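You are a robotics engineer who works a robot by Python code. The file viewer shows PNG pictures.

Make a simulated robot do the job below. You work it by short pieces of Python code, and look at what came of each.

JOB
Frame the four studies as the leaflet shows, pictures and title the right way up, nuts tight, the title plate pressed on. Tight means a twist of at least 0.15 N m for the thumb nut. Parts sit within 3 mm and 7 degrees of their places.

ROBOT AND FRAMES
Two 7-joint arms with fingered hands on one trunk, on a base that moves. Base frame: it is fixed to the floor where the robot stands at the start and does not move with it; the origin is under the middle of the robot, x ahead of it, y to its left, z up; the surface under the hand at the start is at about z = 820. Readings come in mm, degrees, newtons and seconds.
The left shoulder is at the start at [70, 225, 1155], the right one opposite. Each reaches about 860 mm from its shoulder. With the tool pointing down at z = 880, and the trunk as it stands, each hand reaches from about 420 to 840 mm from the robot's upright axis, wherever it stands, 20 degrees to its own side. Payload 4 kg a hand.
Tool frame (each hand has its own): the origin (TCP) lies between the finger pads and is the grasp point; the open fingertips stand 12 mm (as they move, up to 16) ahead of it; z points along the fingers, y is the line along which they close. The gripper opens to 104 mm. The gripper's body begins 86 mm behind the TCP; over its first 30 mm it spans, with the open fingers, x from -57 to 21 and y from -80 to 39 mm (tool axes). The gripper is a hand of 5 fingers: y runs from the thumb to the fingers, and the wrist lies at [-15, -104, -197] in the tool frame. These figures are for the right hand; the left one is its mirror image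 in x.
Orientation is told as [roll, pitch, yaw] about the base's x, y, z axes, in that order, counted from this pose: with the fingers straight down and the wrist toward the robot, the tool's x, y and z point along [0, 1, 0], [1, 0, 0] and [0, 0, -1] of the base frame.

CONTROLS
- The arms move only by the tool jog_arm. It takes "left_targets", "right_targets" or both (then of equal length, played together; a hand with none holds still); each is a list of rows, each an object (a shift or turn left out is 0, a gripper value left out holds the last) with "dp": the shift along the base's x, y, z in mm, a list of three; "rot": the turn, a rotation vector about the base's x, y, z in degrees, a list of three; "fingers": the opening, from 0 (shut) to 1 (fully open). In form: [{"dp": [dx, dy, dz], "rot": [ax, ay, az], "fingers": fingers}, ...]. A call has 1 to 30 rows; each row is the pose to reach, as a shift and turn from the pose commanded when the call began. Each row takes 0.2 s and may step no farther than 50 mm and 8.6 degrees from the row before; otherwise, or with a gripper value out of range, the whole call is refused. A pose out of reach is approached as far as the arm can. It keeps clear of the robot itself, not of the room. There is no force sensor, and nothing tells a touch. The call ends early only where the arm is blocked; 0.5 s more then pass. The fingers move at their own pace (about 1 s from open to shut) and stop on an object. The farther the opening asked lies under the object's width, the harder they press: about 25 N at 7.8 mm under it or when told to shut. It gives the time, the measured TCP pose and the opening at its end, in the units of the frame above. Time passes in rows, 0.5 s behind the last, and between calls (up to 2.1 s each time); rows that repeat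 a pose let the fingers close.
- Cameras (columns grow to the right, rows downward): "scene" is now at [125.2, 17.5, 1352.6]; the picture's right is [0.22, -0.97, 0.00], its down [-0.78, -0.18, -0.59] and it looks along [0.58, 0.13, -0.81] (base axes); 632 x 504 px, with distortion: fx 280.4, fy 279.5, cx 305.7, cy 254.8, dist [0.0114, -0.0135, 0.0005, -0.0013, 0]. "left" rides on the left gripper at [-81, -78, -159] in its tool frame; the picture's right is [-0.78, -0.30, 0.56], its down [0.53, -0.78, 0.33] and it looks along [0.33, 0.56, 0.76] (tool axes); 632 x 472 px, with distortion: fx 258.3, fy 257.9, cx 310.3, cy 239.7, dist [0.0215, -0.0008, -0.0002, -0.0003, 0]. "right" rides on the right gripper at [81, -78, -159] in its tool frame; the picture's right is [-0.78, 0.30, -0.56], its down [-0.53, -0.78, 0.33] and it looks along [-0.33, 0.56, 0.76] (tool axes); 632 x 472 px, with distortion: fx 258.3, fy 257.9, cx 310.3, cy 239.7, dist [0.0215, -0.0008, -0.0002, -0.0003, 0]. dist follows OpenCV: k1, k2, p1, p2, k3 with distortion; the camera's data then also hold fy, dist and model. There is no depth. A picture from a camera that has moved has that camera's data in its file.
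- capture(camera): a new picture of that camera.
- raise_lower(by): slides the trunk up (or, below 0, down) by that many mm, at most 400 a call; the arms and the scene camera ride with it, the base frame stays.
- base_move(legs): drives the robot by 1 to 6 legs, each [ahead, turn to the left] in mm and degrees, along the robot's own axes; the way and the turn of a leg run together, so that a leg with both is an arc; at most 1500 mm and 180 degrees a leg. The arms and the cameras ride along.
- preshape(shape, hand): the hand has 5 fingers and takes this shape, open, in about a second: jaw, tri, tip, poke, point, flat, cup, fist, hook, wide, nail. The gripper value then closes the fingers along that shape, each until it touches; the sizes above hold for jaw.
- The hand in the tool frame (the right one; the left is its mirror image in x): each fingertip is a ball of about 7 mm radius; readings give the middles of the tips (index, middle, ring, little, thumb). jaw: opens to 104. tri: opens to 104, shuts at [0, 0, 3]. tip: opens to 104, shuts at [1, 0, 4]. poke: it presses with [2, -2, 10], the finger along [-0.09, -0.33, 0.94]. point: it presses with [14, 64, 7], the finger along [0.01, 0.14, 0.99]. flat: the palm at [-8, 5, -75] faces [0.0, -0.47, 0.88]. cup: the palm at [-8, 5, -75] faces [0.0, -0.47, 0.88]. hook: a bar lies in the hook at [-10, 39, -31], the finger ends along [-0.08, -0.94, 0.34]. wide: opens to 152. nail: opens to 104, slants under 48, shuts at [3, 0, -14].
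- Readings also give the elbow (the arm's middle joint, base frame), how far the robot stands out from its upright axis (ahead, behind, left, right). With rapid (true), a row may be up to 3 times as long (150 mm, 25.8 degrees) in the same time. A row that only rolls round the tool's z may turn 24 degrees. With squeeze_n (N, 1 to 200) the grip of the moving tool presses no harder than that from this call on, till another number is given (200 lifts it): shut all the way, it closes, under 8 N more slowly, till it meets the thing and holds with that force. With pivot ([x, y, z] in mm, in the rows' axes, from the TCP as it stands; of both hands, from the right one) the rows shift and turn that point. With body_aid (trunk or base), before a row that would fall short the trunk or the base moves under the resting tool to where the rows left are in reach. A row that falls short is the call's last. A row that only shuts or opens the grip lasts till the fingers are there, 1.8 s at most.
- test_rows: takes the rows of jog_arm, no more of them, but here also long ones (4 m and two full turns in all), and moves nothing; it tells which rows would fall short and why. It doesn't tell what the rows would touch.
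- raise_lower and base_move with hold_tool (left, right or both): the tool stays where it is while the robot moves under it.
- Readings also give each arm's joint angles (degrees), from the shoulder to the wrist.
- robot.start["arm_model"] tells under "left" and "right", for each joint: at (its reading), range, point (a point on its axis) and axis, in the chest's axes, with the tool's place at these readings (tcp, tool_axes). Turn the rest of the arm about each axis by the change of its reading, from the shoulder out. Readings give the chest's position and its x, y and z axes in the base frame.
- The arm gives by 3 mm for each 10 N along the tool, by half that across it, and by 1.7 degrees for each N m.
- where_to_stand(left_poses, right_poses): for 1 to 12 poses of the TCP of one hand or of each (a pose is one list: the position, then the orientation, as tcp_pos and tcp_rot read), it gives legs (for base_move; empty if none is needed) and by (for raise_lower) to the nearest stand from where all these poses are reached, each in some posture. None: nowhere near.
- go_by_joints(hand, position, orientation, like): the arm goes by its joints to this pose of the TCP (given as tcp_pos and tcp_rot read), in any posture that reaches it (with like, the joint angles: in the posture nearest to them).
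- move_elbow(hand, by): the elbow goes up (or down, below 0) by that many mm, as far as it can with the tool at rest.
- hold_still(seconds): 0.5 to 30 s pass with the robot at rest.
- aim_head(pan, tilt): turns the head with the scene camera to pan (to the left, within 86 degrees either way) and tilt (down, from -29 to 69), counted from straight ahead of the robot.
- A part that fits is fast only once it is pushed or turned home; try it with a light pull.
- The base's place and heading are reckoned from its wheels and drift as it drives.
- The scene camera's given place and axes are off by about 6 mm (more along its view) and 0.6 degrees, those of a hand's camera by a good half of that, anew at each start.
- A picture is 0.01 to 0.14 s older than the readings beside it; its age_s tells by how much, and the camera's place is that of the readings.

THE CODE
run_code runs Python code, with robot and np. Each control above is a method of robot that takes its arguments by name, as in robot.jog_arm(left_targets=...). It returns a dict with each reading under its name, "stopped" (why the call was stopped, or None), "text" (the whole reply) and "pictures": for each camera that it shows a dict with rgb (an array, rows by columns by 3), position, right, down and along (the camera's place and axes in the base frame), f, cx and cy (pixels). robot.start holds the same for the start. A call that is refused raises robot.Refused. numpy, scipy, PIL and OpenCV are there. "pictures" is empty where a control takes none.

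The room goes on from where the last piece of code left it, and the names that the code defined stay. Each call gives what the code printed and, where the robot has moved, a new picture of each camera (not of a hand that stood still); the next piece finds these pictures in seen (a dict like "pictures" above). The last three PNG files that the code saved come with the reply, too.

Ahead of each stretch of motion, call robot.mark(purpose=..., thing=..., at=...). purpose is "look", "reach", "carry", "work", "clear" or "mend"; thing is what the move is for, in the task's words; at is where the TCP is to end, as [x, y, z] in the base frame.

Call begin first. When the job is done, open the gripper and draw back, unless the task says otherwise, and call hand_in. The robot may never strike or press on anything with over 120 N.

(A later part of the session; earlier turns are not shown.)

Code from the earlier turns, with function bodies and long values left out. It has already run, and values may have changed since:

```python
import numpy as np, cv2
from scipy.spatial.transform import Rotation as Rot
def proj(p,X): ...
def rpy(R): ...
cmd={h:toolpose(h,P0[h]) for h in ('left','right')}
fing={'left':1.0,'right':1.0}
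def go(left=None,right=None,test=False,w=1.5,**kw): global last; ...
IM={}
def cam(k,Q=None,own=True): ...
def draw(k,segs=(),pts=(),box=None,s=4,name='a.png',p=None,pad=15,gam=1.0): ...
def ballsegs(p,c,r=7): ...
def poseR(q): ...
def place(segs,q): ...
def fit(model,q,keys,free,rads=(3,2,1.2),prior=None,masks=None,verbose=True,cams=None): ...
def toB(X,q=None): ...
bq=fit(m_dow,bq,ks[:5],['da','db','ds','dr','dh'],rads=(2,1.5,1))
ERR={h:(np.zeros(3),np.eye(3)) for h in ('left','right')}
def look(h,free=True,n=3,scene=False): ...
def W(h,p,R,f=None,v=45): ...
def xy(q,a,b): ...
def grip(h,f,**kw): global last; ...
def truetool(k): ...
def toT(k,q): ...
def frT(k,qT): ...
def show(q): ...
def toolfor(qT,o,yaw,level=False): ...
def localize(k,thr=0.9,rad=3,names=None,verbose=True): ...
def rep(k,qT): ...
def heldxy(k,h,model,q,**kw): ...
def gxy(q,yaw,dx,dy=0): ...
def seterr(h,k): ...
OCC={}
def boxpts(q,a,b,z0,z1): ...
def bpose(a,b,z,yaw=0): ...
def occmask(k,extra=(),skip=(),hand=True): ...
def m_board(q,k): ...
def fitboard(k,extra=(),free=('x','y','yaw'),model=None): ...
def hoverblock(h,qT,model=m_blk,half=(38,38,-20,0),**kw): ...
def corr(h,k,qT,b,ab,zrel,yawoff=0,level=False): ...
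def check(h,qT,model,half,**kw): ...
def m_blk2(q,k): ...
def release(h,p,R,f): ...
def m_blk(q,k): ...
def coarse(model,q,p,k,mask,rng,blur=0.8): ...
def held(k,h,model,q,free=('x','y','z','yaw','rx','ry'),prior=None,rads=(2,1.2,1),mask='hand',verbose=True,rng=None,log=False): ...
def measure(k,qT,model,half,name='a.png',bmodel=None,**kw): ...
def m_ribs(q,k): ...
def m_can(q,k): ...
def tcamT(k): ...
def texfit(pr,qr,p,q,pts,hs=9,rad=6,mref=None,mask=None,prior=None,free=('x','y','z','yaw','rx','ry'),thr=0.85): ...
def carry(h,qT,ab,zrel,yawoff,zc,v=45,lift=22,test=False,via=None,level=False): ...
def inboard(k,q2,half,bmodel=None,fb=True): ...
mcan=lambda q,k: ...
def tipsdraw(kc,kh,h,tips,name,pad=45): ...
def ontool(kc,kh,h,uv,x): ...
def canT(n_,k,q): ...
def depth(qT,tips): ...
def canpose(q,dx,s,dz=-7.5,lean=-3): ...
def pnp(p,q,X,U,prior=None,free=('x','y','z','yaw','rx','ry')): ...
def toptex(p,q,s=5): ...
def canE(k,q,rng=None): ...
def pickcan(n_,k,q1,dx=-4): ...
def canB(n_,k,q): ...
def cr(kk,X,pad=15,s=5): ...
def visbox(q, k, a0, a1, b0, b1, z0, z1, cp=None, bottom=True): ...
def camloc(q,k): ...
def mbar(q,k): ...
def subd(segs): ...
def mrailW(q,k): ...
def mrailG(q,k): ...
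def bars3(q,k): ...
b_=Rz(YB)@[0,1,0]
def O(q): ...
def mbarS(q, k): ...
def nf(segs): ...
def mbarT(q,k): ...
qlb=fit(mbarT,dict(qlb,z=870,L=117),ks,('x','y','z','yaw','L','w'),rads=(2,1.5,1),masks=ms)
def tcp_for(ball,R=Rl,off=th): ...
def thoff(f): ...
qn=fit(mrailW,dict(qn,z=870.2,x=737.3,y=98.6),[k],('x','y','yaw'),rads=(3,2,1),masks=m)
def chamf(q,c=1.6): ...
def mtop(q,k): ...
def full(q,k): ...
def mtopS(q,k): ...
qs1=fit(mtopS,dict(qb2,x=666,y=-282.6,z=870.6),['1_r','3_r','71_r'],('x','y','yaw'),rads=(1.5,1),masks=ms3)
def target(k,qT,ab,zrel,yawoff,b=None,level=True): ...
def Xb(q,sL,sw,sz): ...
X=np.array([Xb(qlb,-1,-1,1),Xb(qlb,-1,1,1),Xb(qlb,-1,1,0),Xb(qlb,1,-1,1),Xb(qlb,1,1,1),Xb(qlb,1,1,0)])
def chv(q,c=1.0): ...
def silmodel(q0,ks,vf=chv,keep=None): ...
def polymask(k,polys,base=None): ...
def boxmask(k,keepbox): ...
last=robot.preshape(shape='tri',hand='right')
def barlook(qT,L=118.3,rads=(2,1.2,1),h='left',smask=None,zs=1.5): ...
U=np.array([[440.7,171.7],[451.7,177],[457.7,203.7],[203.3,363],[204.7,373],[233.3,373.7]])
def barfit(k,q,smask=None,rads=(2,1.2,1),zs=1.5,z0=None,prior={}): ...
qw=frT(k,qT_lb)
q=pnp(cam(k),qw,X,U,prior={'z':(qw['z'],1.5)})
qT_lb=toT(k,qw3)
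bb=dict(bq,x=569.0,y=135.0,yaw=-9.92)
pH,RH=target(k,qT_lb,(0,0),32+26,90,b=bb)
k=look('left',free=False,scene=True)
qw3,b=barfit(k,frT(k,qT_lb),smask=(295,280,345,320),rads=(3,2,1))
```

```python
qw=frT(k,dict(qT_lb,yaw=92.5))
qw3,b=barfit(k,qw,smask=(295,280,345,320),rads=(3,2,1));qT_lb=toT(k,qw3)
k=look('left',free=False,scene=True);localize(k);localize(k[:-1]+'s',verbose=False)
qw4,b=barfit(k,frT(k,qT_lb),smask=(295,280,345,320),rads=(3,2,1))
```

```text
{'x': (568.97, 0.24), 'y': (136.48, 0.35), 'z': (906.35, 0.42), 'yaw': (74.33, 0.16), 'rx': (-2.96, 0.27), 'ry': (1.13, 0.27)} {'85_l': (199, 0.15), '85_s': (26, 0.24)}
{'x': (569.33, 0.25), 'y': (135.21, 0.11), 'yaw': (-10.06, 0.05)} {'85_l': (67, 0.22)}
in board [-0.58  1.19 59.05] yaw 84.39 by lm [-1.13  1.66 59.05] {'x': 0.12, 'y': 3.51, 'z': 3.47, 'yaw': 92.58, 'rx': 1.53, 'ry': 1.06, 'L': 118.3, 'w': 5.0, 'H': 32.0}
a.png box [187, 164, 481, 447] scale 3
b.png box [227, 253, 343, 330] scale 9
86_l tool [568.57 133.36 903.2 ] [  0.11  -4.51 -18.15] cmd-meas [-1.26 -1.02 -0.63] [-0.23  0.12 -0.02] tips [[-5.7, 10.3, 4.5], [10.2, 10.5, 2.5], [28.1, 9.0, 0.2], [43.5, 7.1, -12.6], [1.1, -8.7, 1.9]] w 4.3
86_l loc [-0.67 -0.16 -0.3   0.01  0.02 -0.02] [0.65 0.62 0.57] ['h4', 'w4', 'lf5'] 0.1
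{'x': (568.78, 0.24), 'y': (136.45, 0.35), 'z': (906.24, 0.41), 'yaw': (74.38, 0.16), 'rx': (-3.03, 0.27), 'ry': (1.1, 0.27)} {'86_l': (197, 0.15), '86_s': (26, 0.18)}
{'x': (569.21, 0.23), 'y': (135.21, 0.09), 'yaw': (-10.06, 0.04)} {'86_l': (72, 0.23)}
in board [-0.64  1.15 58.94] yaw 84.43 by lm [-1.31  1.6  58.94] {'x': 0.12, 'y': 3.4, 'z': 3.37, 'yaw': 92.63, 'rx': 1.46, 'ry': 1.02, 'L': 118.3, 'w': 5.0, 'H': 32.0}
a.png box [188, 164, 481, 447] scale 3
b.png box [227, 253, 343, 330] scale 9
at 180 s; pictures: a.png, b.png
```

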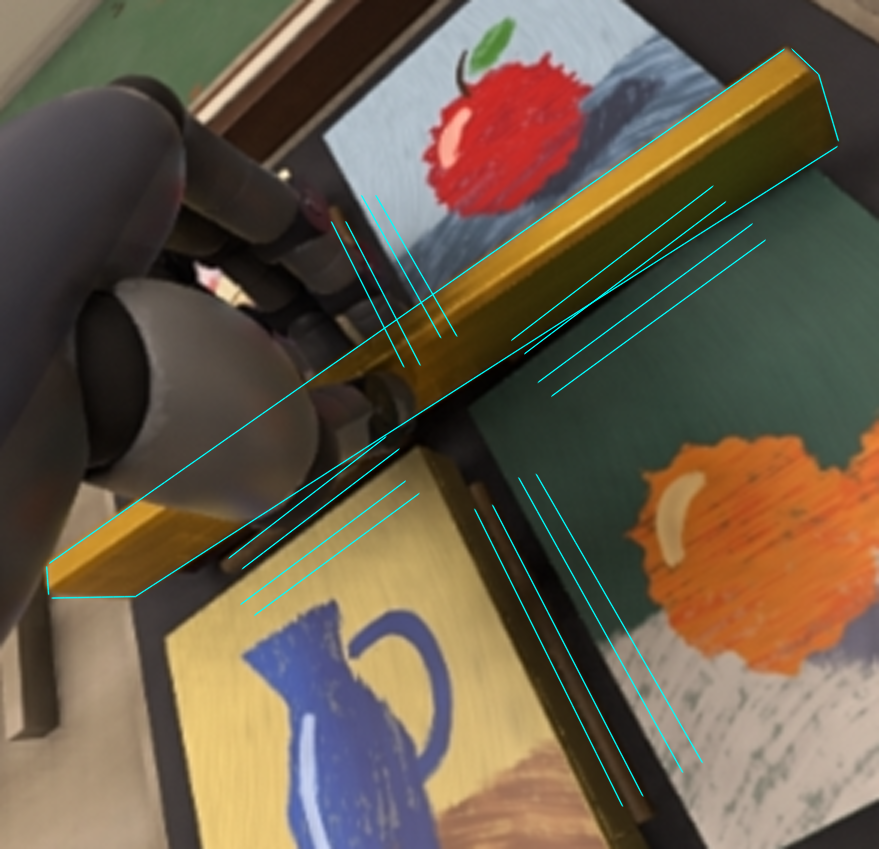

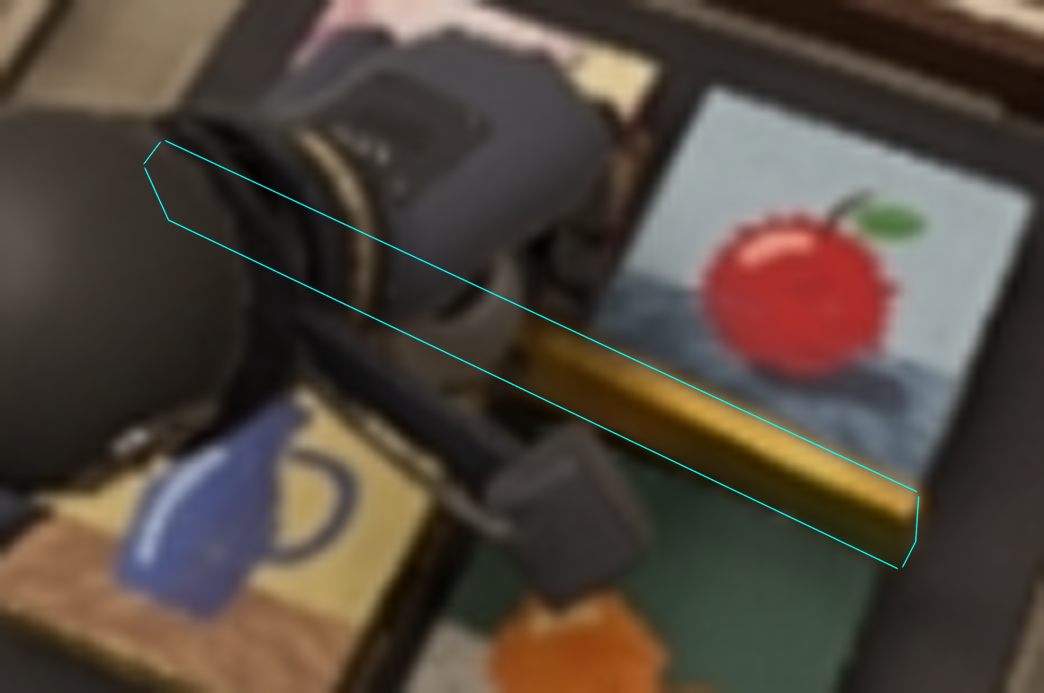

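```python
qT_lb=toT(k,dict(qw4,ry=0.5,rx=-2))
pH,RH=target(k,qT_lb,(0,0),32+29,90.7,b=bb);print(pH,rpy(RH))
go(left=[(pH,RH,None,20)],w=1.0)
k=look('left',free=False,scene=True);localize(k);localize(k[:-1]+'s',verbose=False)
def barcoarse(k,q,rng=(-8,8)):
    best=None;im=IM[k]['rgb'].astype(float);g=np.clip((im[...,0]-im[...,2])/(im[...,0]+10),0,1);hm=occmask(k,skip=tuple(OCC))
    gy,gx=np.gradient(cv2.GaussianBlur(np.log(im+15),(0,0),1.0),axis=(0,1));p=cam(k)
    for dy in np.arange(*rng,0.4):
        qq=dict(q,yaw=q['yaw']+dy);sg=np.array(place(silmodel(qq,[k])(qq,k),qq));s=0
        for A,B in sg:
            u=proj(p,A+np.linspace(0,1,8)[:,None]*(B-A));d=u[-1]-u[0];L=np.linalg.norm(d)
            if (u<1).any() or (u[:,0]>630).any() or (u[:,1]>470).any(): continue
            n=np.array([-d[1],d[0]])/L;ui=u.round().astype(int);ok=hm[ui[:,1],ui[:,0]]==0
            s+=L*(np.linalg.norm(gx[ui[:,1],ui[:,0]]*n[0]+gy[ui[:,1],ui[:,0]]*n[1],axis=1)*ok).mean()
        if best is None or s>best[0]: best=(s,qq,dy)
    print('coarse dyaw',round(best[2],1));return best[1]
qw4,b=barfit(k,barcoarse(k,frT(k,qT_lb)),smask=(295,280,345,320),rads=(3,2,1))
```

```text
[567.7858036  130.85600551 904.59797875] [  0.27141794  -2.44932612 -11.77878485]
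left cmd [567.8 130.9 904.6] [  0.3  -2.4 -11.8] read [568.7, 132.4, 904.5] [0.2, -2.6, -11.9] grip 4.5 q [5.5, 29.9, -34.0, 123.6, 7.5, -75.0, 33.2] t 181.1
87_l tool [568.85 132.5  904.05] [  0.17  -2.54 -11.97] cmd-meas [-1.06 -1.65  0.55] [0.12 0.06 0.19] tips [[-4.8, 10.3, 3.8], [10.0, 9.7, 2.6], [27.2, 8.2, 0.1], [43.5, 7.1, -12.6], [1.1, -8.7, 1.9]] w 4.5
no landmarks
coarse dyaw 2.8
{'x': (569.53, 0.26), 'y': (135.41, 0.33), 'z': (906.88, 0.39), 'yaw': (83.27, 0.15), 'rx': (-1.87, 0.25), 'ry': (0.48, 0.27)} {'87_l': (211, 0.14), '87_s': (22, 0.16)}
{'x': (569.34, 0.2), 'y': (135.65, 0.08), 'yaw': (-10.15, 0.04)} {'87_l': (72, 0.12)}
in board [ 0.23 -0.19 59.58] yaw 93.41 by lm [-0.4   0.71 59.58] {'x': 0.19, 'y': 3.0, 'z': 2.81, 'yaw': 95.25, 'rx': 0.67, 'ry': 0.41, 'L': 118.3, 'w': 5.0, 'H': 32.0}
a.png box [188, 160, 476, 449] scale 3
b.png box [224, 258, 346, 324] scale 9
at 181 s; pictures: scene, right, left, a.png, b.png
```

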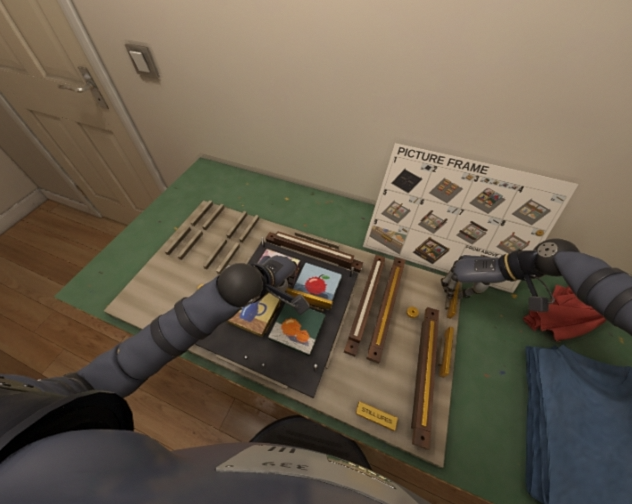

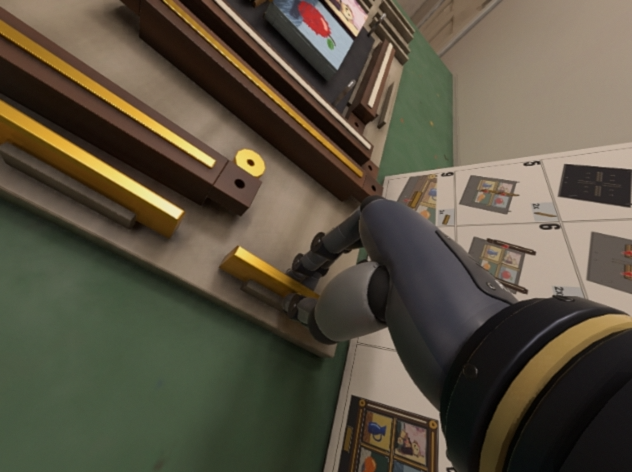

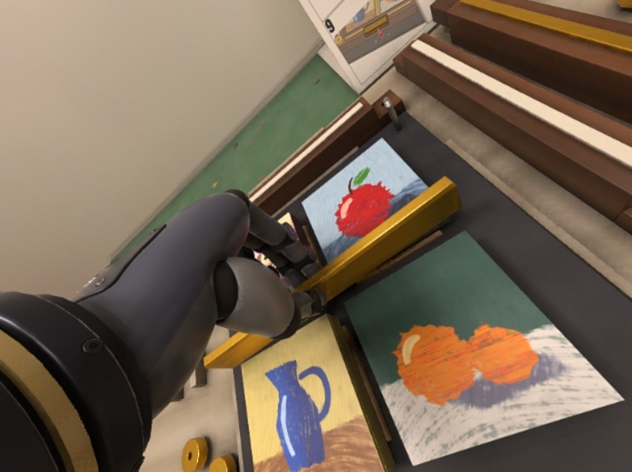

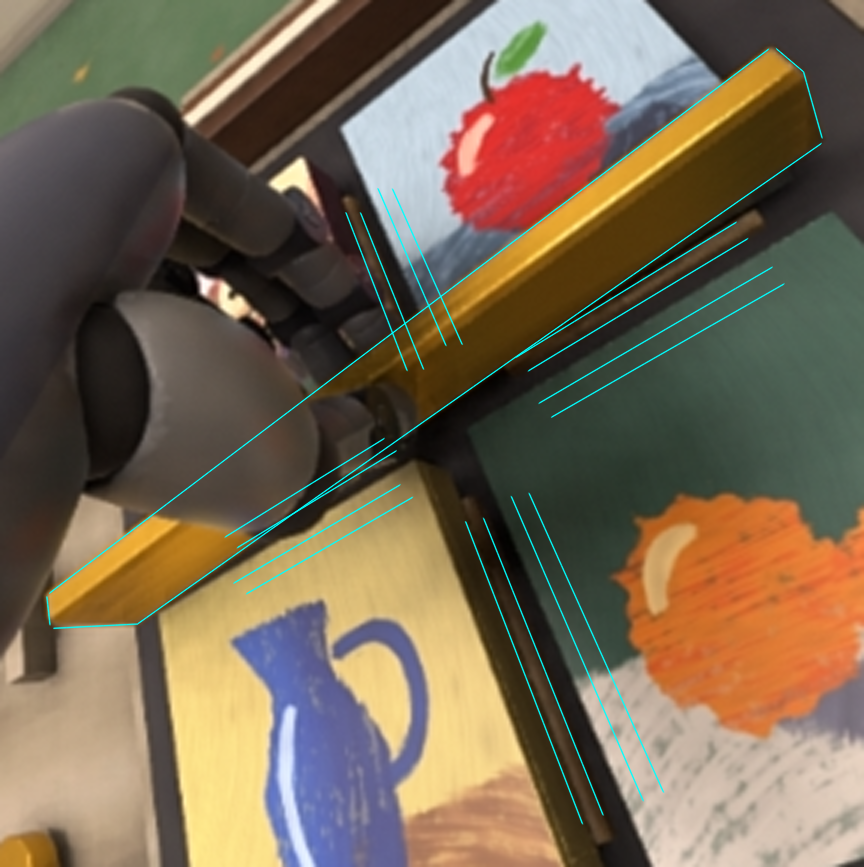

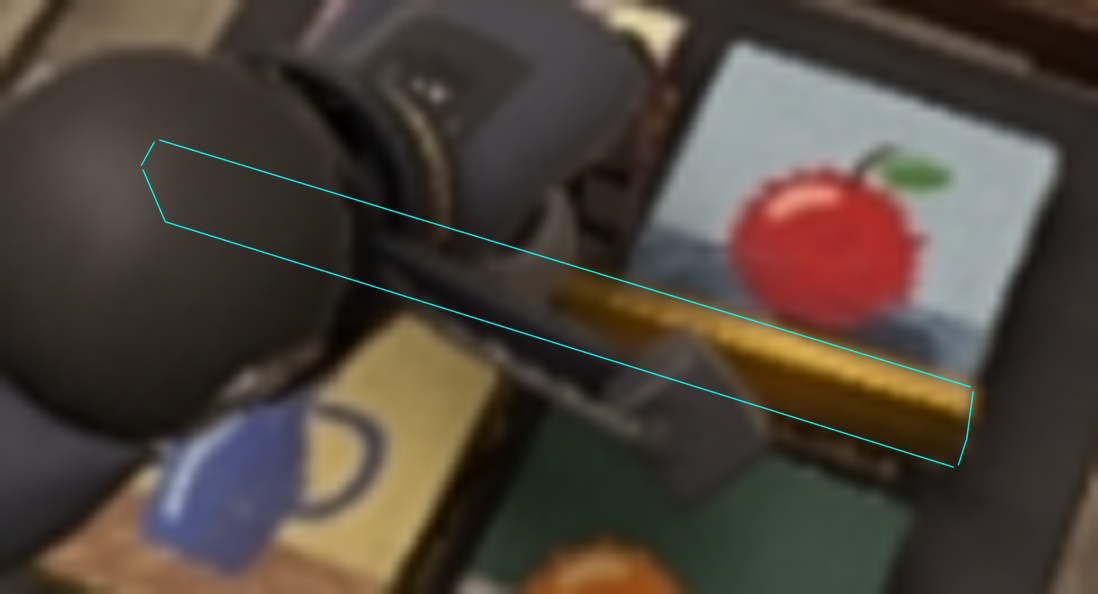

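```python
qT_lb=toT(k,dict(qw4,rx=-1.5))
bb=dict(bq,x=569.3,y=135.5,yaw=-10.05)
pH,RH=target(k,qT_lb,(0,0),32+27.6,90,b=bb);print(pH,rpy(RH))
go(left=[(pH,RH,None,1.2),(pH+[0,0,-12],RH,None,4)],w=0.5)
k=look('left',free=False,scene=True);localize(k);localize(k[:-1]+'s',verbose=False)
def barfit(k,q,smask=None,rads=(2,1.2,1),zs=1.5,z0=None,prior={},free=('x','y','z','yaw','rx','ry'),occ=True):
    ks=[k];mm={k:occmask(k,skip=tuple(OCC))}
    if smask is not None: ksn=k[:-1]+'s';ks.append(ksn);mm[ksn]=boxmask(ksn,smask)
    z0=q['z'] if z0 is None else z0
    keep=None if q['z']-847.3>56 or not occ else (lambda A,B: max(A[2],B[2])>-10)
    for it in range(2):
        md=silmodel(q,ks,keep=keep);q=fit(md,q,ks,free,rads=rads if it==0 else (1,1),masks=mm,prior={'z':(z0,zs),**prior},verbose=it==1)
    b=fitboard(k,[boxpts(q,q['L']+2,7,-33,1)])
    print('in board',toB(O(q),b).round(2),'yaw',round(q['yaw']-b['yaw'],2),'by lm',toB(O(q)).round(2),{a:round(float(v),2) for a,v in toT(k,q).items()})
    md=silmodel(q,ks)
    draw(k,list(place(md(q,k),q))+list(place(m_ribs(b,k),b)),name='a.png',s=3)
    if smask is not None: draw(ksn,list(place(md(q,ksn),q)),name='b.png',s=8)
    return q,b
qw4,b=barfit(k,barcoarse(k,frT(k,qT_lb),(-3,3)),smask=(295,280,345,320),rads=(2,1.5,1),prior={'rx':(0,2),'ry':(0,0.7)})
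```

```text
[567.31659378 131.02259581 904.6034167 ] [  0.61605572  -0.9130074  -15.11233444]
left cmd [567.3 131.  892.6] [  0.6  -0.9 -15.1] read [567.1, 132.7, 891.7] [0.8, -0.7, -15.0] grip 4.5 q [6.4, 30.5, -34.9, 121.4, 10.2, -73.7, 30.4] t 182.4
88_l tool [567.46 134.   892.07] [  0.8   -0.66 -14.97] cmd-meas [-0.15 -2.98  0.54] [-0.25 -0.2  -0.15] tips [[-4.8, 10.3, 3.8], [10.0, 9.7, 2.6], [27.2, 8.2, 0.1], [43.5, 7.1, -12.6], [1.1, -8.7, 1.9]] w 4.5
no landmarks
coarse dyaw -0.2
{'x': (568.65, 0.29), 'y': (137.07, 0.43), 'z': (894.78, 0.53), 'yaw': (80.11, 0.2), 'rx': (1.79, 0.73), 'ry': (-0.04, 0.34)} {'88_l': (124, 0.14), '88_s': (13, 0.08)}
{'x': (568.63, 0.27), 'y': (136.13, 0.16), 'yaw': (-9.78, 0.08)} {'88_l': (71, 0.2)}
in board [-0.14  0.93 47.48] yaw 89.89 by lm [-1.55  2.18 47.48] {'x': 0.39, 'y': 3.31, 'z': 2.66, 'yaw': 95.08, 'rx': 2.52, 'ry': 0.7, 'L': 118.3, 'w': 5.0, 'H': 32.0}
a.png box [188, 160, 477, 444] scale 3
b.png box [225, 258, 344, 329] scale 9
at 182 s; pictures: scene, left, a.png, b.png
```

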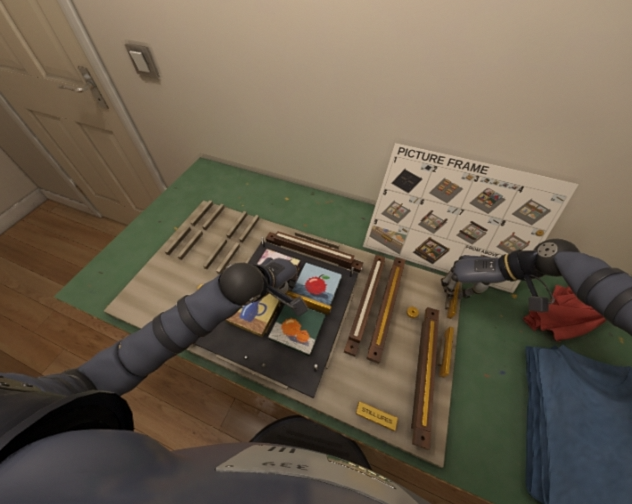

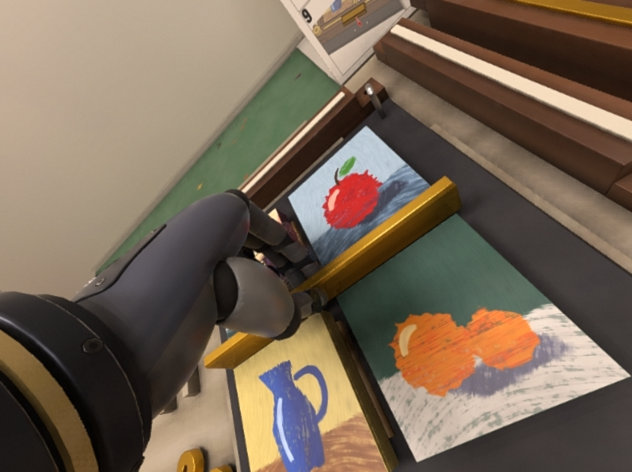

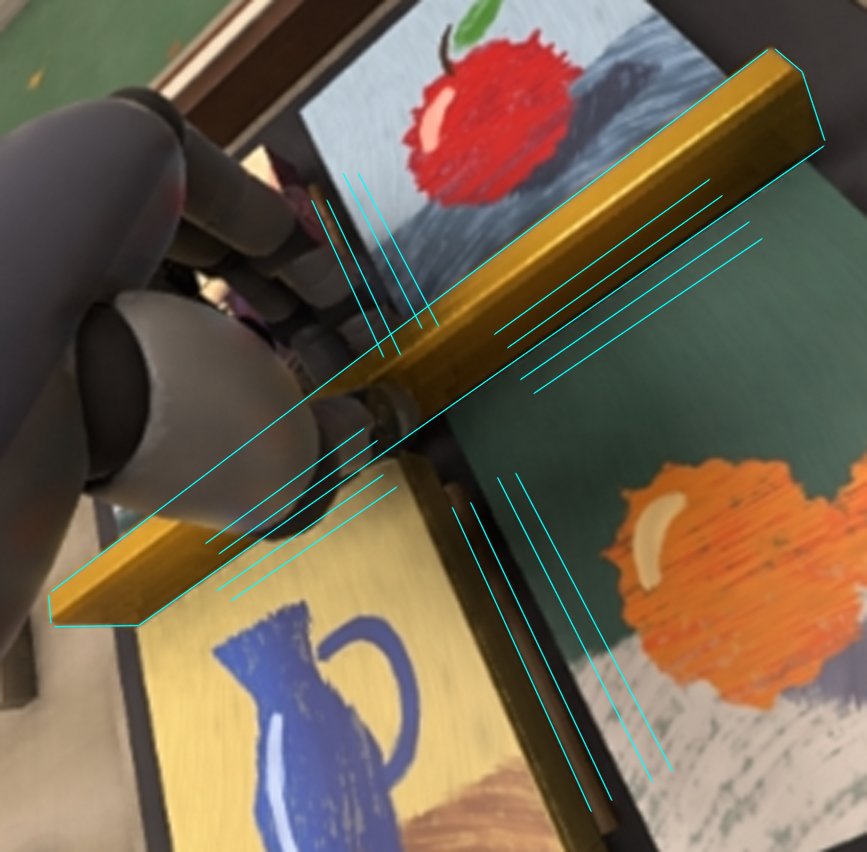

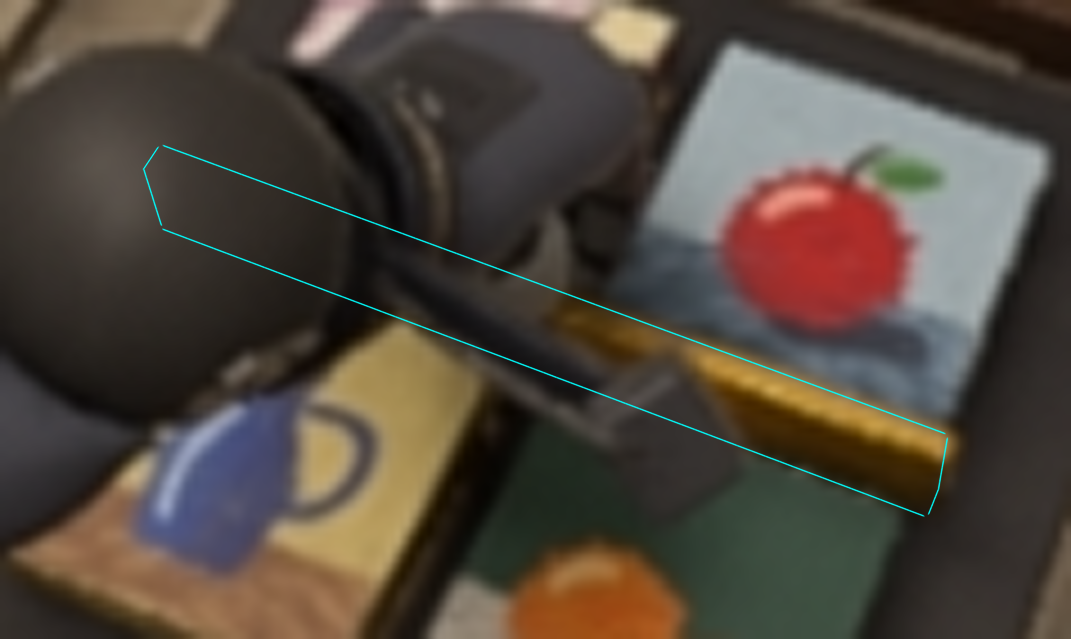

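```python
p0=cmd['left'][0]-0.5*b_
go(left=[(p0+[0,0,-12.3],None,None,4)],w=0.5)
robot.mark(purpose='clear',thing='long gold bar',at=[float(v) for v in p0+[0,0,15]])
grip('left',0.2)
go(left=[(p0+[0,0,18],None,0.3,10)],w=0.5)
k=look('left',scene=True);localize(k);localize(k[:-1]+'s',verbose=False)
qLB=dict(qlb,**bpose(0,0,32,90))
qw4,b=barfit(k,qLB,smask=(295,280,345,320),rads=(2,1.5,1),prior={'rx':(0,1),'ry':(0,0.3)},zs=1)
```

```text
left cmd [567.2 130.5 880.3] [  0.6  -0.9 -15.1] read [568.0, 133.3, 883.4] [0.8, -1.1, -15.1] grip 4.9 q [5.6, 30.4, -35.2, 120.1, 9.3, -71.7, 30.5] t 183.7
left grip 22.7 [[-6.1, 17.6, 3.8], [11.9, 21.5, 3.7], [27.5, 18.0, -0.4], [42.2, 19.8, -11.9], [0.0, -18.6, 2.9]] [568.5, 132.2, 884.3] None t 185.5
left cmd [567.2 130.5 910.6] [  0.6  -0.9 -15.1] read [568.3, 132.4, 910.8] [0.8, -0.8, -15.0] grip 29.7 q [7.6, 30.5, -34.2, 123.8, 11.3, -77.0, 30.2] t 186.6
89_l tool [566.86 133.04 909.46] [  0.8   -0.8  -14.89] cmd-meas [ 0.37 -2.51  1.14] [-0.21 -0.06 -0.23] tips [[-5.8, 23.1, 3.8], [10.7, 23.0, 3.4], [26.7, 21.8, -0.5], [42.3, 25.3, -12.0], [-0.2, -24.1, 2.3]] w 29.7
no landmarks
{'x': (569.1, 0.24), 'y': (134.43, 0.3), 'z': (878.46, 0.5), 'yaw': (79.79, 0.13), 'rx': (0.26, 0.76), 'ry': (0.27, 0.26)} {'89_l': (103, 0.19), '89_s': (12, 0.19)}
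{'x': (568.18, 0.22), 'y': (135.22, 0.08), 'yaw': (-9.7, 0.03)} {'89_l': (79, 0.2)}
in board [ 1.04 -0.63 31.16] yaw 89.49 by lm [-0.65 -0.34 31.16] {'x': 1.37, 'y': 1.49, 'z': -31.05, 'yaw': 94.69, 'rx': 1.12, 'ry': 1.0, 'L': 118.3, 'w': 5.0, 'H': 32.0}
a.png box [220, 183, 483, 439] scale 4
b.png box [227, 261, 345, 332] scale 9
at 187 s; pictures: scene, left, a.png, b.png
```

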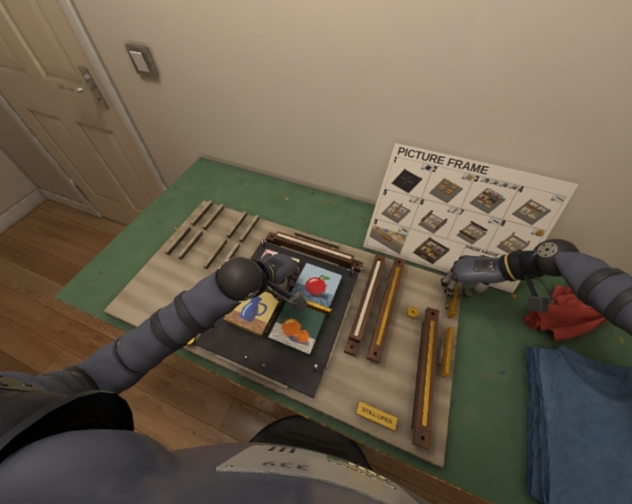

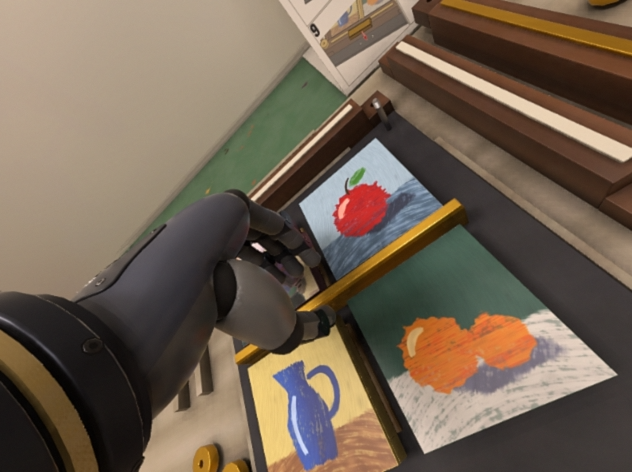

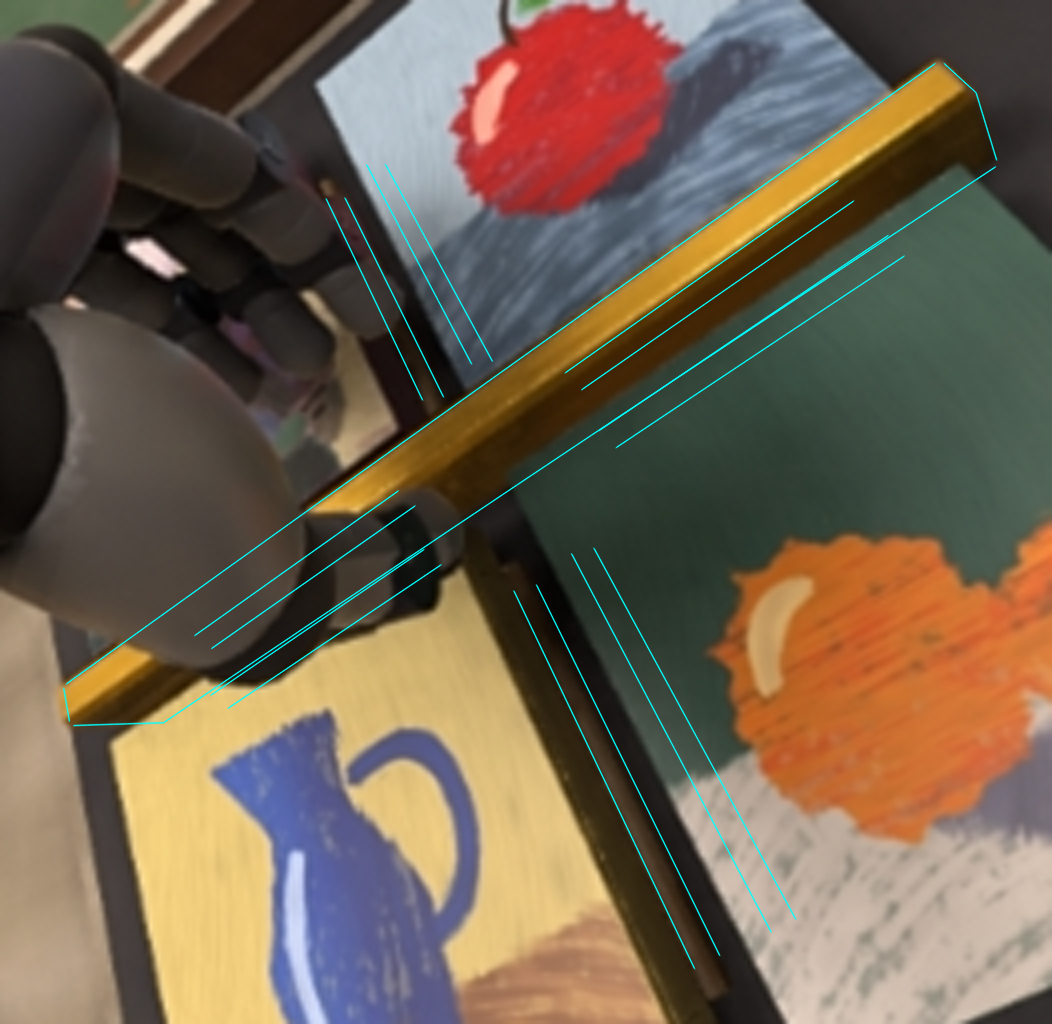

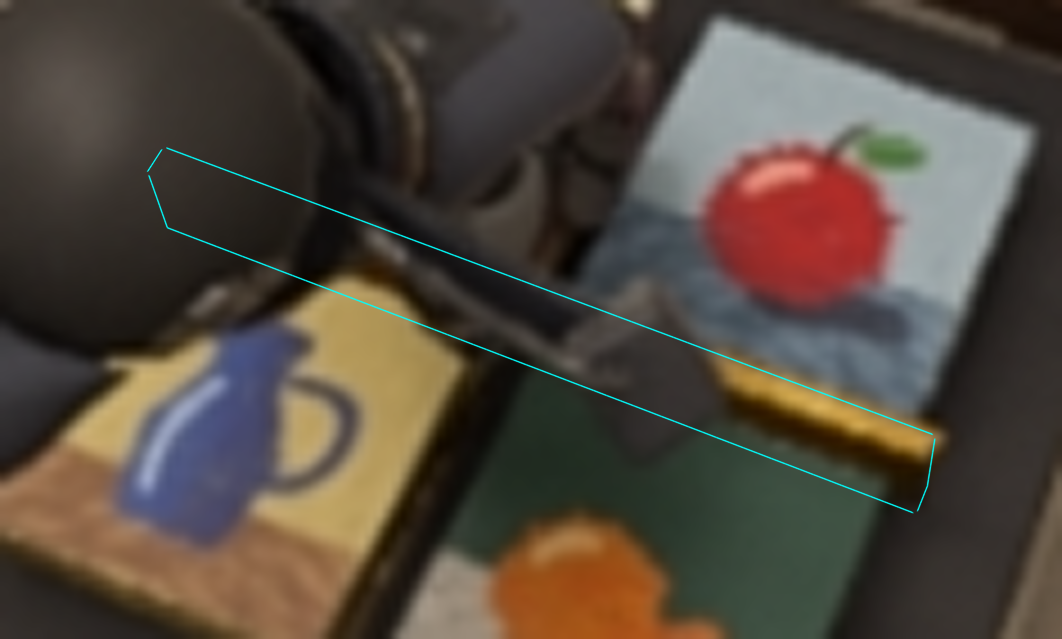

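```python
OCC['lb']=boxpts(qLB,119,5.5,-32,0)
kr=look('right',free=False);localize(kr)
print(last['right_fingertips'],last['right_grip_width'])
hmr=occmask(kr,skip=tuple(OCC))
q=fit(mtopS,qs1,[kr],('x','y','yaw'),rads=(2,1.5,1),masks={kr:hmr})
print(toT(kr,q))
t,R=truetool(kr);print([(poseR(qs1).T@(t+R@np.array(x)-O(qs1))).round(1) for x in last['right_fingertips']])
draw(kr,full(q,kr)+sum([list(ballsegs(cam(kr),t+R@np.array(x))) for x in last['right_fingertips']],[]),box=(200,200,380,360),s=6,name='a.png')
```

```text
90_r tool [ 667.5  -281.39  867.89] [-0.2   0.06 79.98] cmd-meas [-0.16 -0.    0.48] [-0.07  0.09  0.21] tips [[7.4, 6.3, 5.0], [-6.6, 6.8, 3.1], [-24.8, -3.9, -65.4], [-37.3, -5.3, -70.9], [-0.7, -11.9, 1.8]] w 0.6
90_r loc [ 0.39 -0.82  0.41 -0.06 -0.07 -0.  ] [0.32 0.38 0.4 ] ['sp1', 'n4', 'h3', 'h4', 'w4', 'lf2', 'lf5'] 0.27
[[7.4, 6.3, 5.0], [-6.6, 6.8, 3.1], [-24.8, -3.9, -65.4], [-37.3, -5.3, -70.9], [-0.7, -11.9, 1.8]] 0.6
{'x': (666.84, 0.15), 'y': (-283.93, 0.09), 'yaw': (-9.43, 0.15)} {'90_r': (78, 0.36)}
{'x': np.float64(-1.7532309161838937), 'y': np.float64(0.9670285909971585), 'z': np.float64(2.23871523240769), 'yaw': np.float64(-89.40827686509645), 'rx': np.float64(0.11082197343369105), 'ry': np.float64(0.27919147159041224), 'L': 56.3, 'w': 5, 'H': 32}
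[array([-6.1,  7.6, -7.3]), array([ 7.9,  8.1, -5.3]), array([25.7, -2.5, 63.3]), array([38.2, -3.9, 68.9]), array([  2. , -10.6,  -4. ])]
a.png box (200, 200, 380, 360) scale 6
at 187 s; pictures: a.png
```

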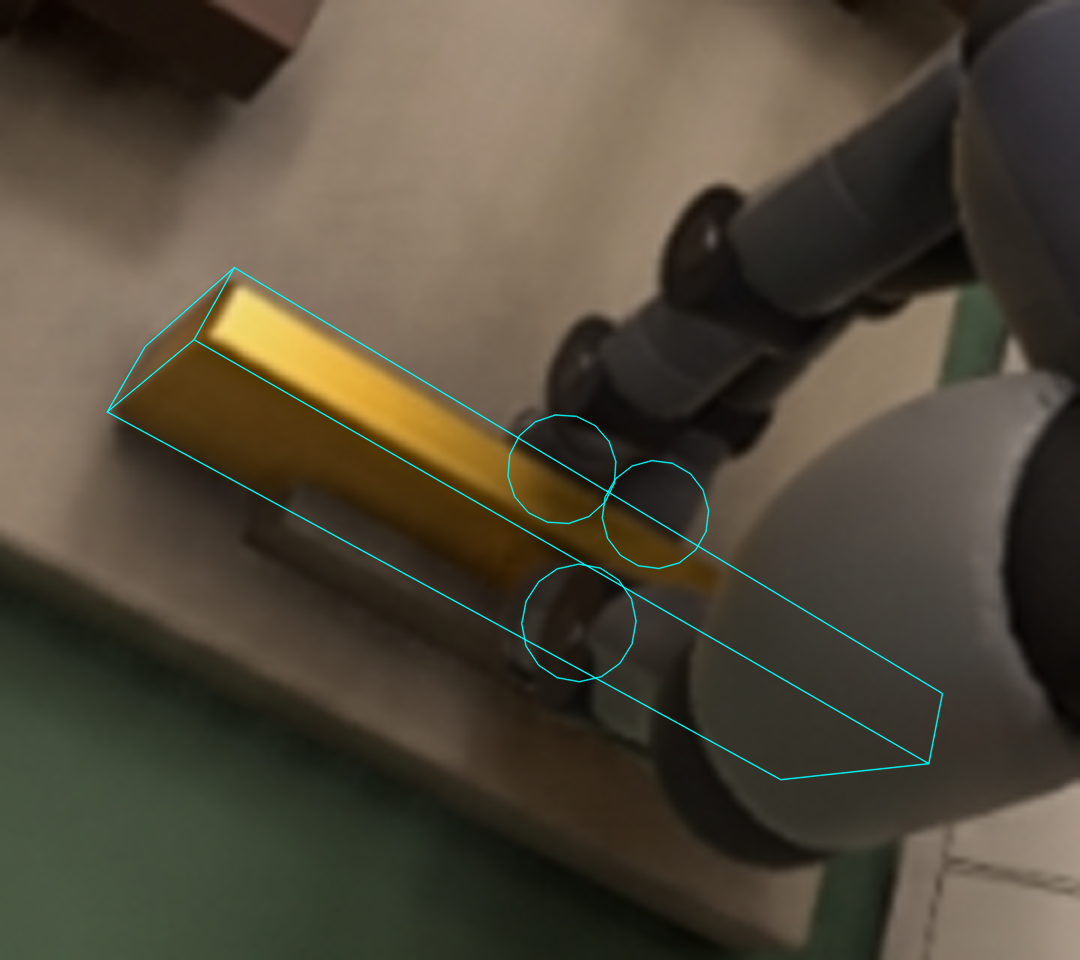

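```python
qT_s1=toT(kr,q)
ERR['left']=(np.array([-0.7,-1.6,0.0]),Rot.from_rotvec([-0.1,0.0,0.1],degrees=True).as_matrix())
qr1=dict(qn,z=870.6)
pg=O(qr1)+23.5*b_+[0,0,-2.7]
L=[W('left',[690,125,915],-10,0.45),W('left',pg+[0,0,22],-9.9,0.45,25)]
robot.mark(purpose='reach',thing='white-striped rail (far one)',at=[float(v) for v in pg])
last=robot.preshape(shape='tri',hand='left');fing['left']=1.0
go(left=L)
k=look('left');localize(k)
q=fit(mrailW,qr1,[k],('x','y','yaw'),rads=(3,2,1),masks={k:occmask(k,skip=tuple(OCC))});print(toB(O(q)))
q2=fit(mrailW,q,[k],('x','y','z','yaw'),rads=(1,1),masks={k:occmask(k,skip=tuple(OCC))})
draw(k,nf(place(mrailW(q2,k),q2)),name='a.png',s=3)
```

```text
left cmd [741.3 119.4 889.9] [-0.1 -0.  -9.8] read [740.7, 121.0, 888.9] [0.1, 0.1, -9.9] grip 45.0 q [30.4, 16.8, -34.6, 85.5, 16.0, -68.0, 23.6] t 189.7
91_l tool [740.75 120.93 889.73] [-0.02  0.25 -9.93] cmd-meas [ 0.51 -1.5   0.17] [-0.12 -0.25  0.13] tips [[-8.4, 29.2, 4.1], [8.9, 30.2, 3.8], [24.4, -7.0, -54.7], [35.9, -8.1, -62.6], [0.0, -30.5, 3.0]] w 45.0
91_l loc [ 0.04 -0.02  0.03 -0.   -0.    0.  ] [0.47 0.58 0.71] ['h3'] 0.0
{'x': (737.47, 0.03), 'y': (99.17, 0.03), 'yaw': (80.04, 0.02)} {'91_l': (522, 0.18)}
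[171.27806429  -5.97076536  23.3       ]
{'x': (738.24, 0.09), 'y': (98.14, 0.12), 'z': (868.5, 0.23), 'yaw': (80.04, 0.02)} {'91_l': (512, 0.1)}
a.png box [217, 140, 589, 380] scale 2
at 190 s; pictures: scene, left, a.png
```

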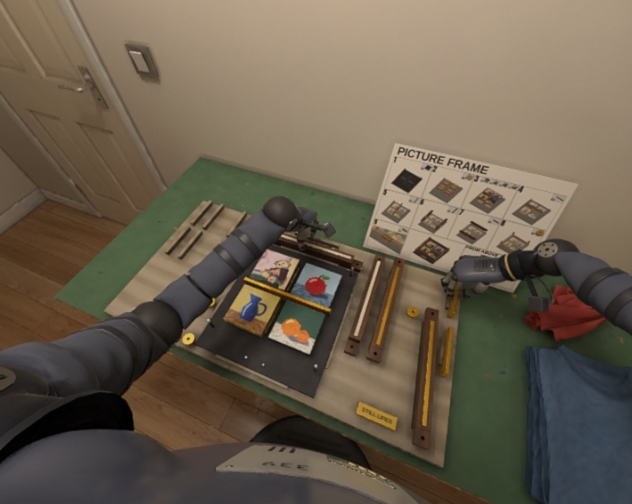

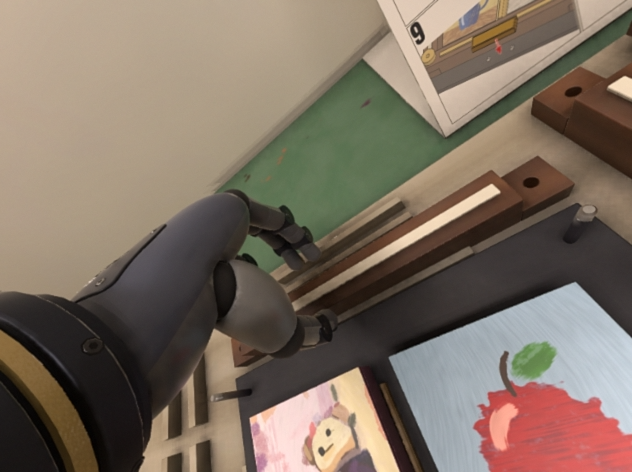

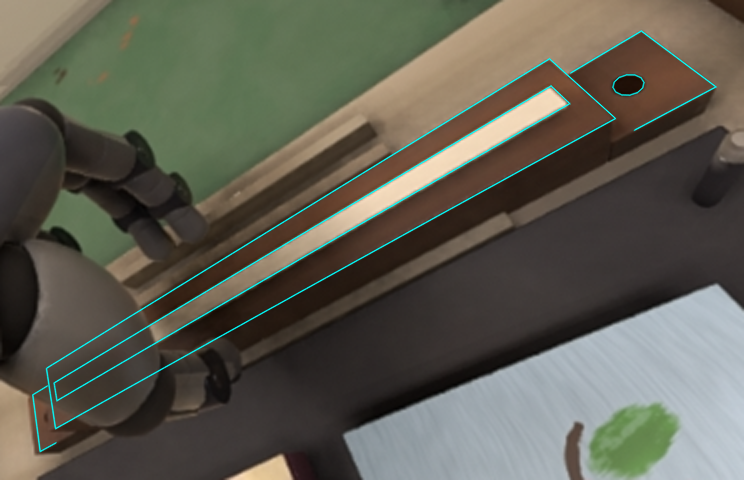

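```python
qm=dict(q,x=(q['x']+q2['x'])/2,y=(q['y']+q2['y'])/2,z=869.8)
t,R=truetool(k);pg=O(qm)+23.5*b_+[0,0,-2.7]
go(left=[(cmd['left'][0]+pg-t,None,None,10)],w=0.5)
grip('left',0.0)
k=look('left',free=False)
def railfit(k,q,model=None,free=('x','y','z','yaw','rx','ry'),prior=None,rads=(2,1.2,1),extra=None,name='a.png',verbose=True):
    model=model or mrailW;ks=[k];mm={k:occmask(k,skip=tuple(OCC))}
    for kk,m in (extra or {}).items(): ks.append(kk);mm[kk]=m
    q=fit(model,q,ks,free,rads=rads,masks=mm,prior=prior,verbose=verbose)
    draw(k,nf(place(model(q,k),q)),name=name,s=3);return q
q=railfit(k,dict(qm,z=869.8),free=('x','y','z','yaw','rx'),prior={'z':(869.8,1),'rx':(0,1)},rads=(3,2,1))
qT_r1=toT(k,q);print({a:round(float(qT_r1[a]),2) for a in ('x','y','z','yaw','rx','ry')})
```

```text
left cmd [742.4 120.3 867.2] [-0.1 -0.  -9.8] read [743.5, 121.3, 866.8] [0.1, 0.1, -9.8] grip 46.1 q [29.7, 16.2, -34.9, 81.9, 15.2, -64.1, 23.2] t 190.8
left grip 23.4 [[-8.4, 20.3, 3.6], [10.3, 19.1, 4.5], [25.2, -6.9, -59.6], [36.6, -6.6, -65.9], [-0.2, -18.0, 2.8]] [743.4, 121.1, 866.8] None t 192.5
92_l tool [743.85 120.28 865.17] [-0.05  0.04 -9.98] cmd-meas [-1.47  0.04  2.07] [-0.06 -0.05  0.18] tips [[-8.4, 20.3, 3.6], [10.3, 19.1, 4.5], [25.2, -6.9, -59.6], [36.6, -6.6, -65.9], [-0.2, -18.0, 2.8]] w 23.4
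{'x': (735.16, 0.06), 'y': (97.89, 0.06), 'z': (870.08, 0.09), 'yaw': (81.66, 0.03), 'rx': (2.55, 0.23)} {'92_l': (300, 0.06)}
a.png box [198, 116, 608, 394] scale 2
{'x': -4.68, 'y': -23.56, 'z': 4.88, 'yaw': 91.64, 'rx': 2.51, 'ry': -0.05}
at 192 s; pictures: scene, left, a.png
```

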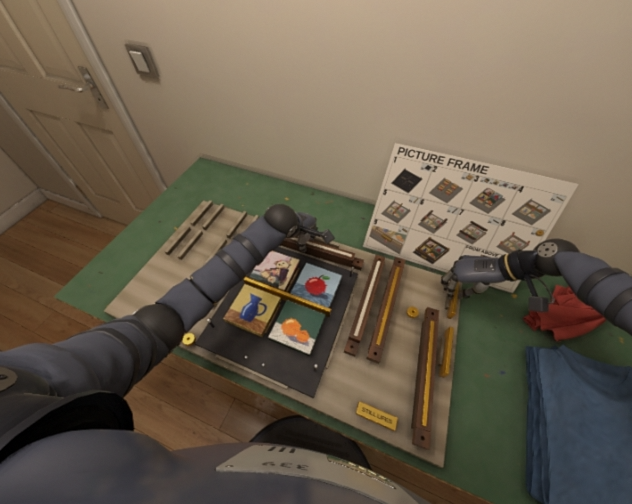

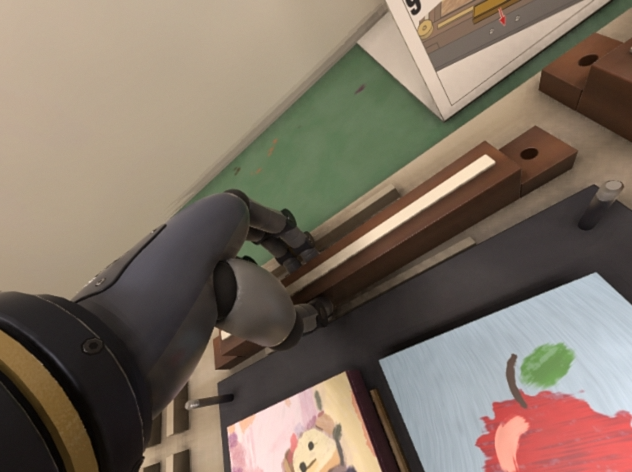

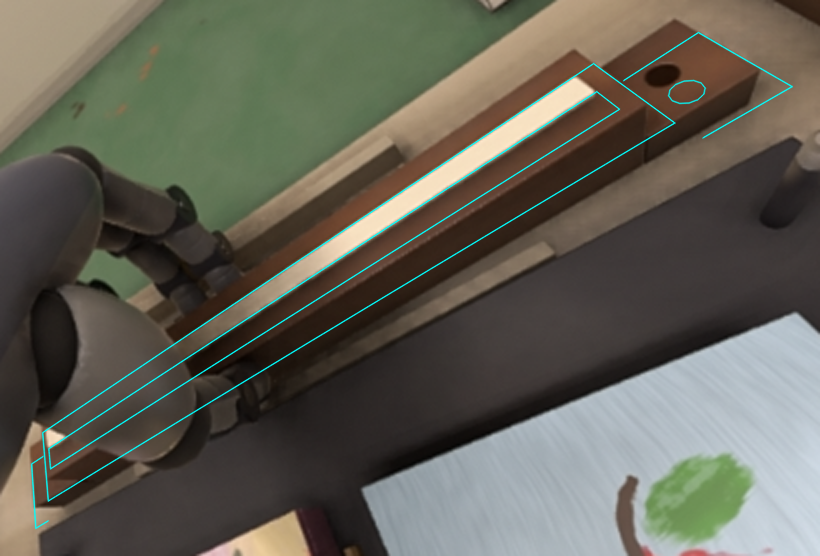

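```python
import itertools
def csearch(k,model,q,rng,mask=None,sig=0.9,verbose=True):
    im=IM[k]['rgb'].astype(float);hm=occmask(k,skip=tuple(OCC)) if mask is None else mask;p=cam(k)
    gy,gx=np.gradient(cv2.GaussianBlur(np.log(im+15),(0,0),sig),axis=(0,1))
    sg=np.array(nf(model(q,k)));L=np.linalg.norm(sg[:,1]-sg[:,0],axis=1)
    P=[];D=[];Wt=[]
    for (A,B),l in zip(sg,L):
        n=max(1,int(l/4))
        for i in range(n): P.append(A+(B-A)*(i+.5)/n);D.append((B-A)/l);Wt.append(l/n*(3 if abs((B-A)[0])<0.9*l else 1))
    P,D,Wt=map(np.array,(P,D,Wt));best=(-1,None);Hh,Ww=hm.shape
    names=list(rng)
    for vals in itertools.product(*[np.arange(-rng[a][0],rng[a][0]+1e-6,rng[a][1]) for a in names]):
        qq=dict(q);dl=np.zeros(3)
        for a,v in zip(names,vals):
            if a in('u','v'): dl['uv'.index(a)]=v
            else: qq[a]=q[a]+v
        R=poseR(qq);o=O(qq)+R@dl;X=o+P@R.T
        u=proj(p,X);d=proj(p,X+D@R.T)-u;d/=np.linalg.norm(d,axis=1)[:,None]+1e-9
        ui=u.round().astype(int);ok=(ui[:,0]>=0)&(ui[:,0]<Ww)&(ui[:,1]>=0)&(ui[:,1]<Hh);ui=ui[ok];d=d[ok]
        g=np.linalg.norm(gx[ui[:,1],ui[:,0]]*-d[:,1:2]+gy[ui[:,1],ui[:,0]]*d[:,:1],axis=1)
        s=(np.sqrt(g)*Wt[ok]*(hm[ui[:,1],ui[:,0]]==0)).sum()
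        if s>best[0]: best=(s,dict(qq,x=o[0],y=o[1],z=o[2]),vals)
    if verbose: print('coarse',dict(zip(names,np.round(best[2],2))))
    return best[1]
q=csearch(k,mrailW,dict(qm,z=869.8),dict(u=(4,1),v=(5,0.7),yaw=(5,0.4)))
q=railfit(k,q,prior={'z':(869.8,1),'rx':(0,2),'ry':(0,0.5)},rads=(2,1.2,1))
qT_r1=toT(k,q);print({a:round(float(qT_r1[a]),2) for a in ('x','y','z','yaw','rx','ry')})
```

```text
coarse {'u': np.float64(-1.0), 'v': np.float64(-5.0), 'yaw': np.float64(1.8)}
{'x': (743.3, 0.05), 'y': (96.24, 0.11), 'z': (869.47, 0.09), 'yaw': (81.81, 0.03), 'rx': (2.58, 0.11), 'ry': (-0.23, 0.06)} {'92_l': (566, 0.13)}
a.png box [197, 110, 593, 384] scale 2
{'x': 3.62, 'y': -23.78, 'z': 4.28, 'yaw': 91.78, 'rx': 2.53, 'ry': -0.28}
at 192 s; pictures: a.png
```

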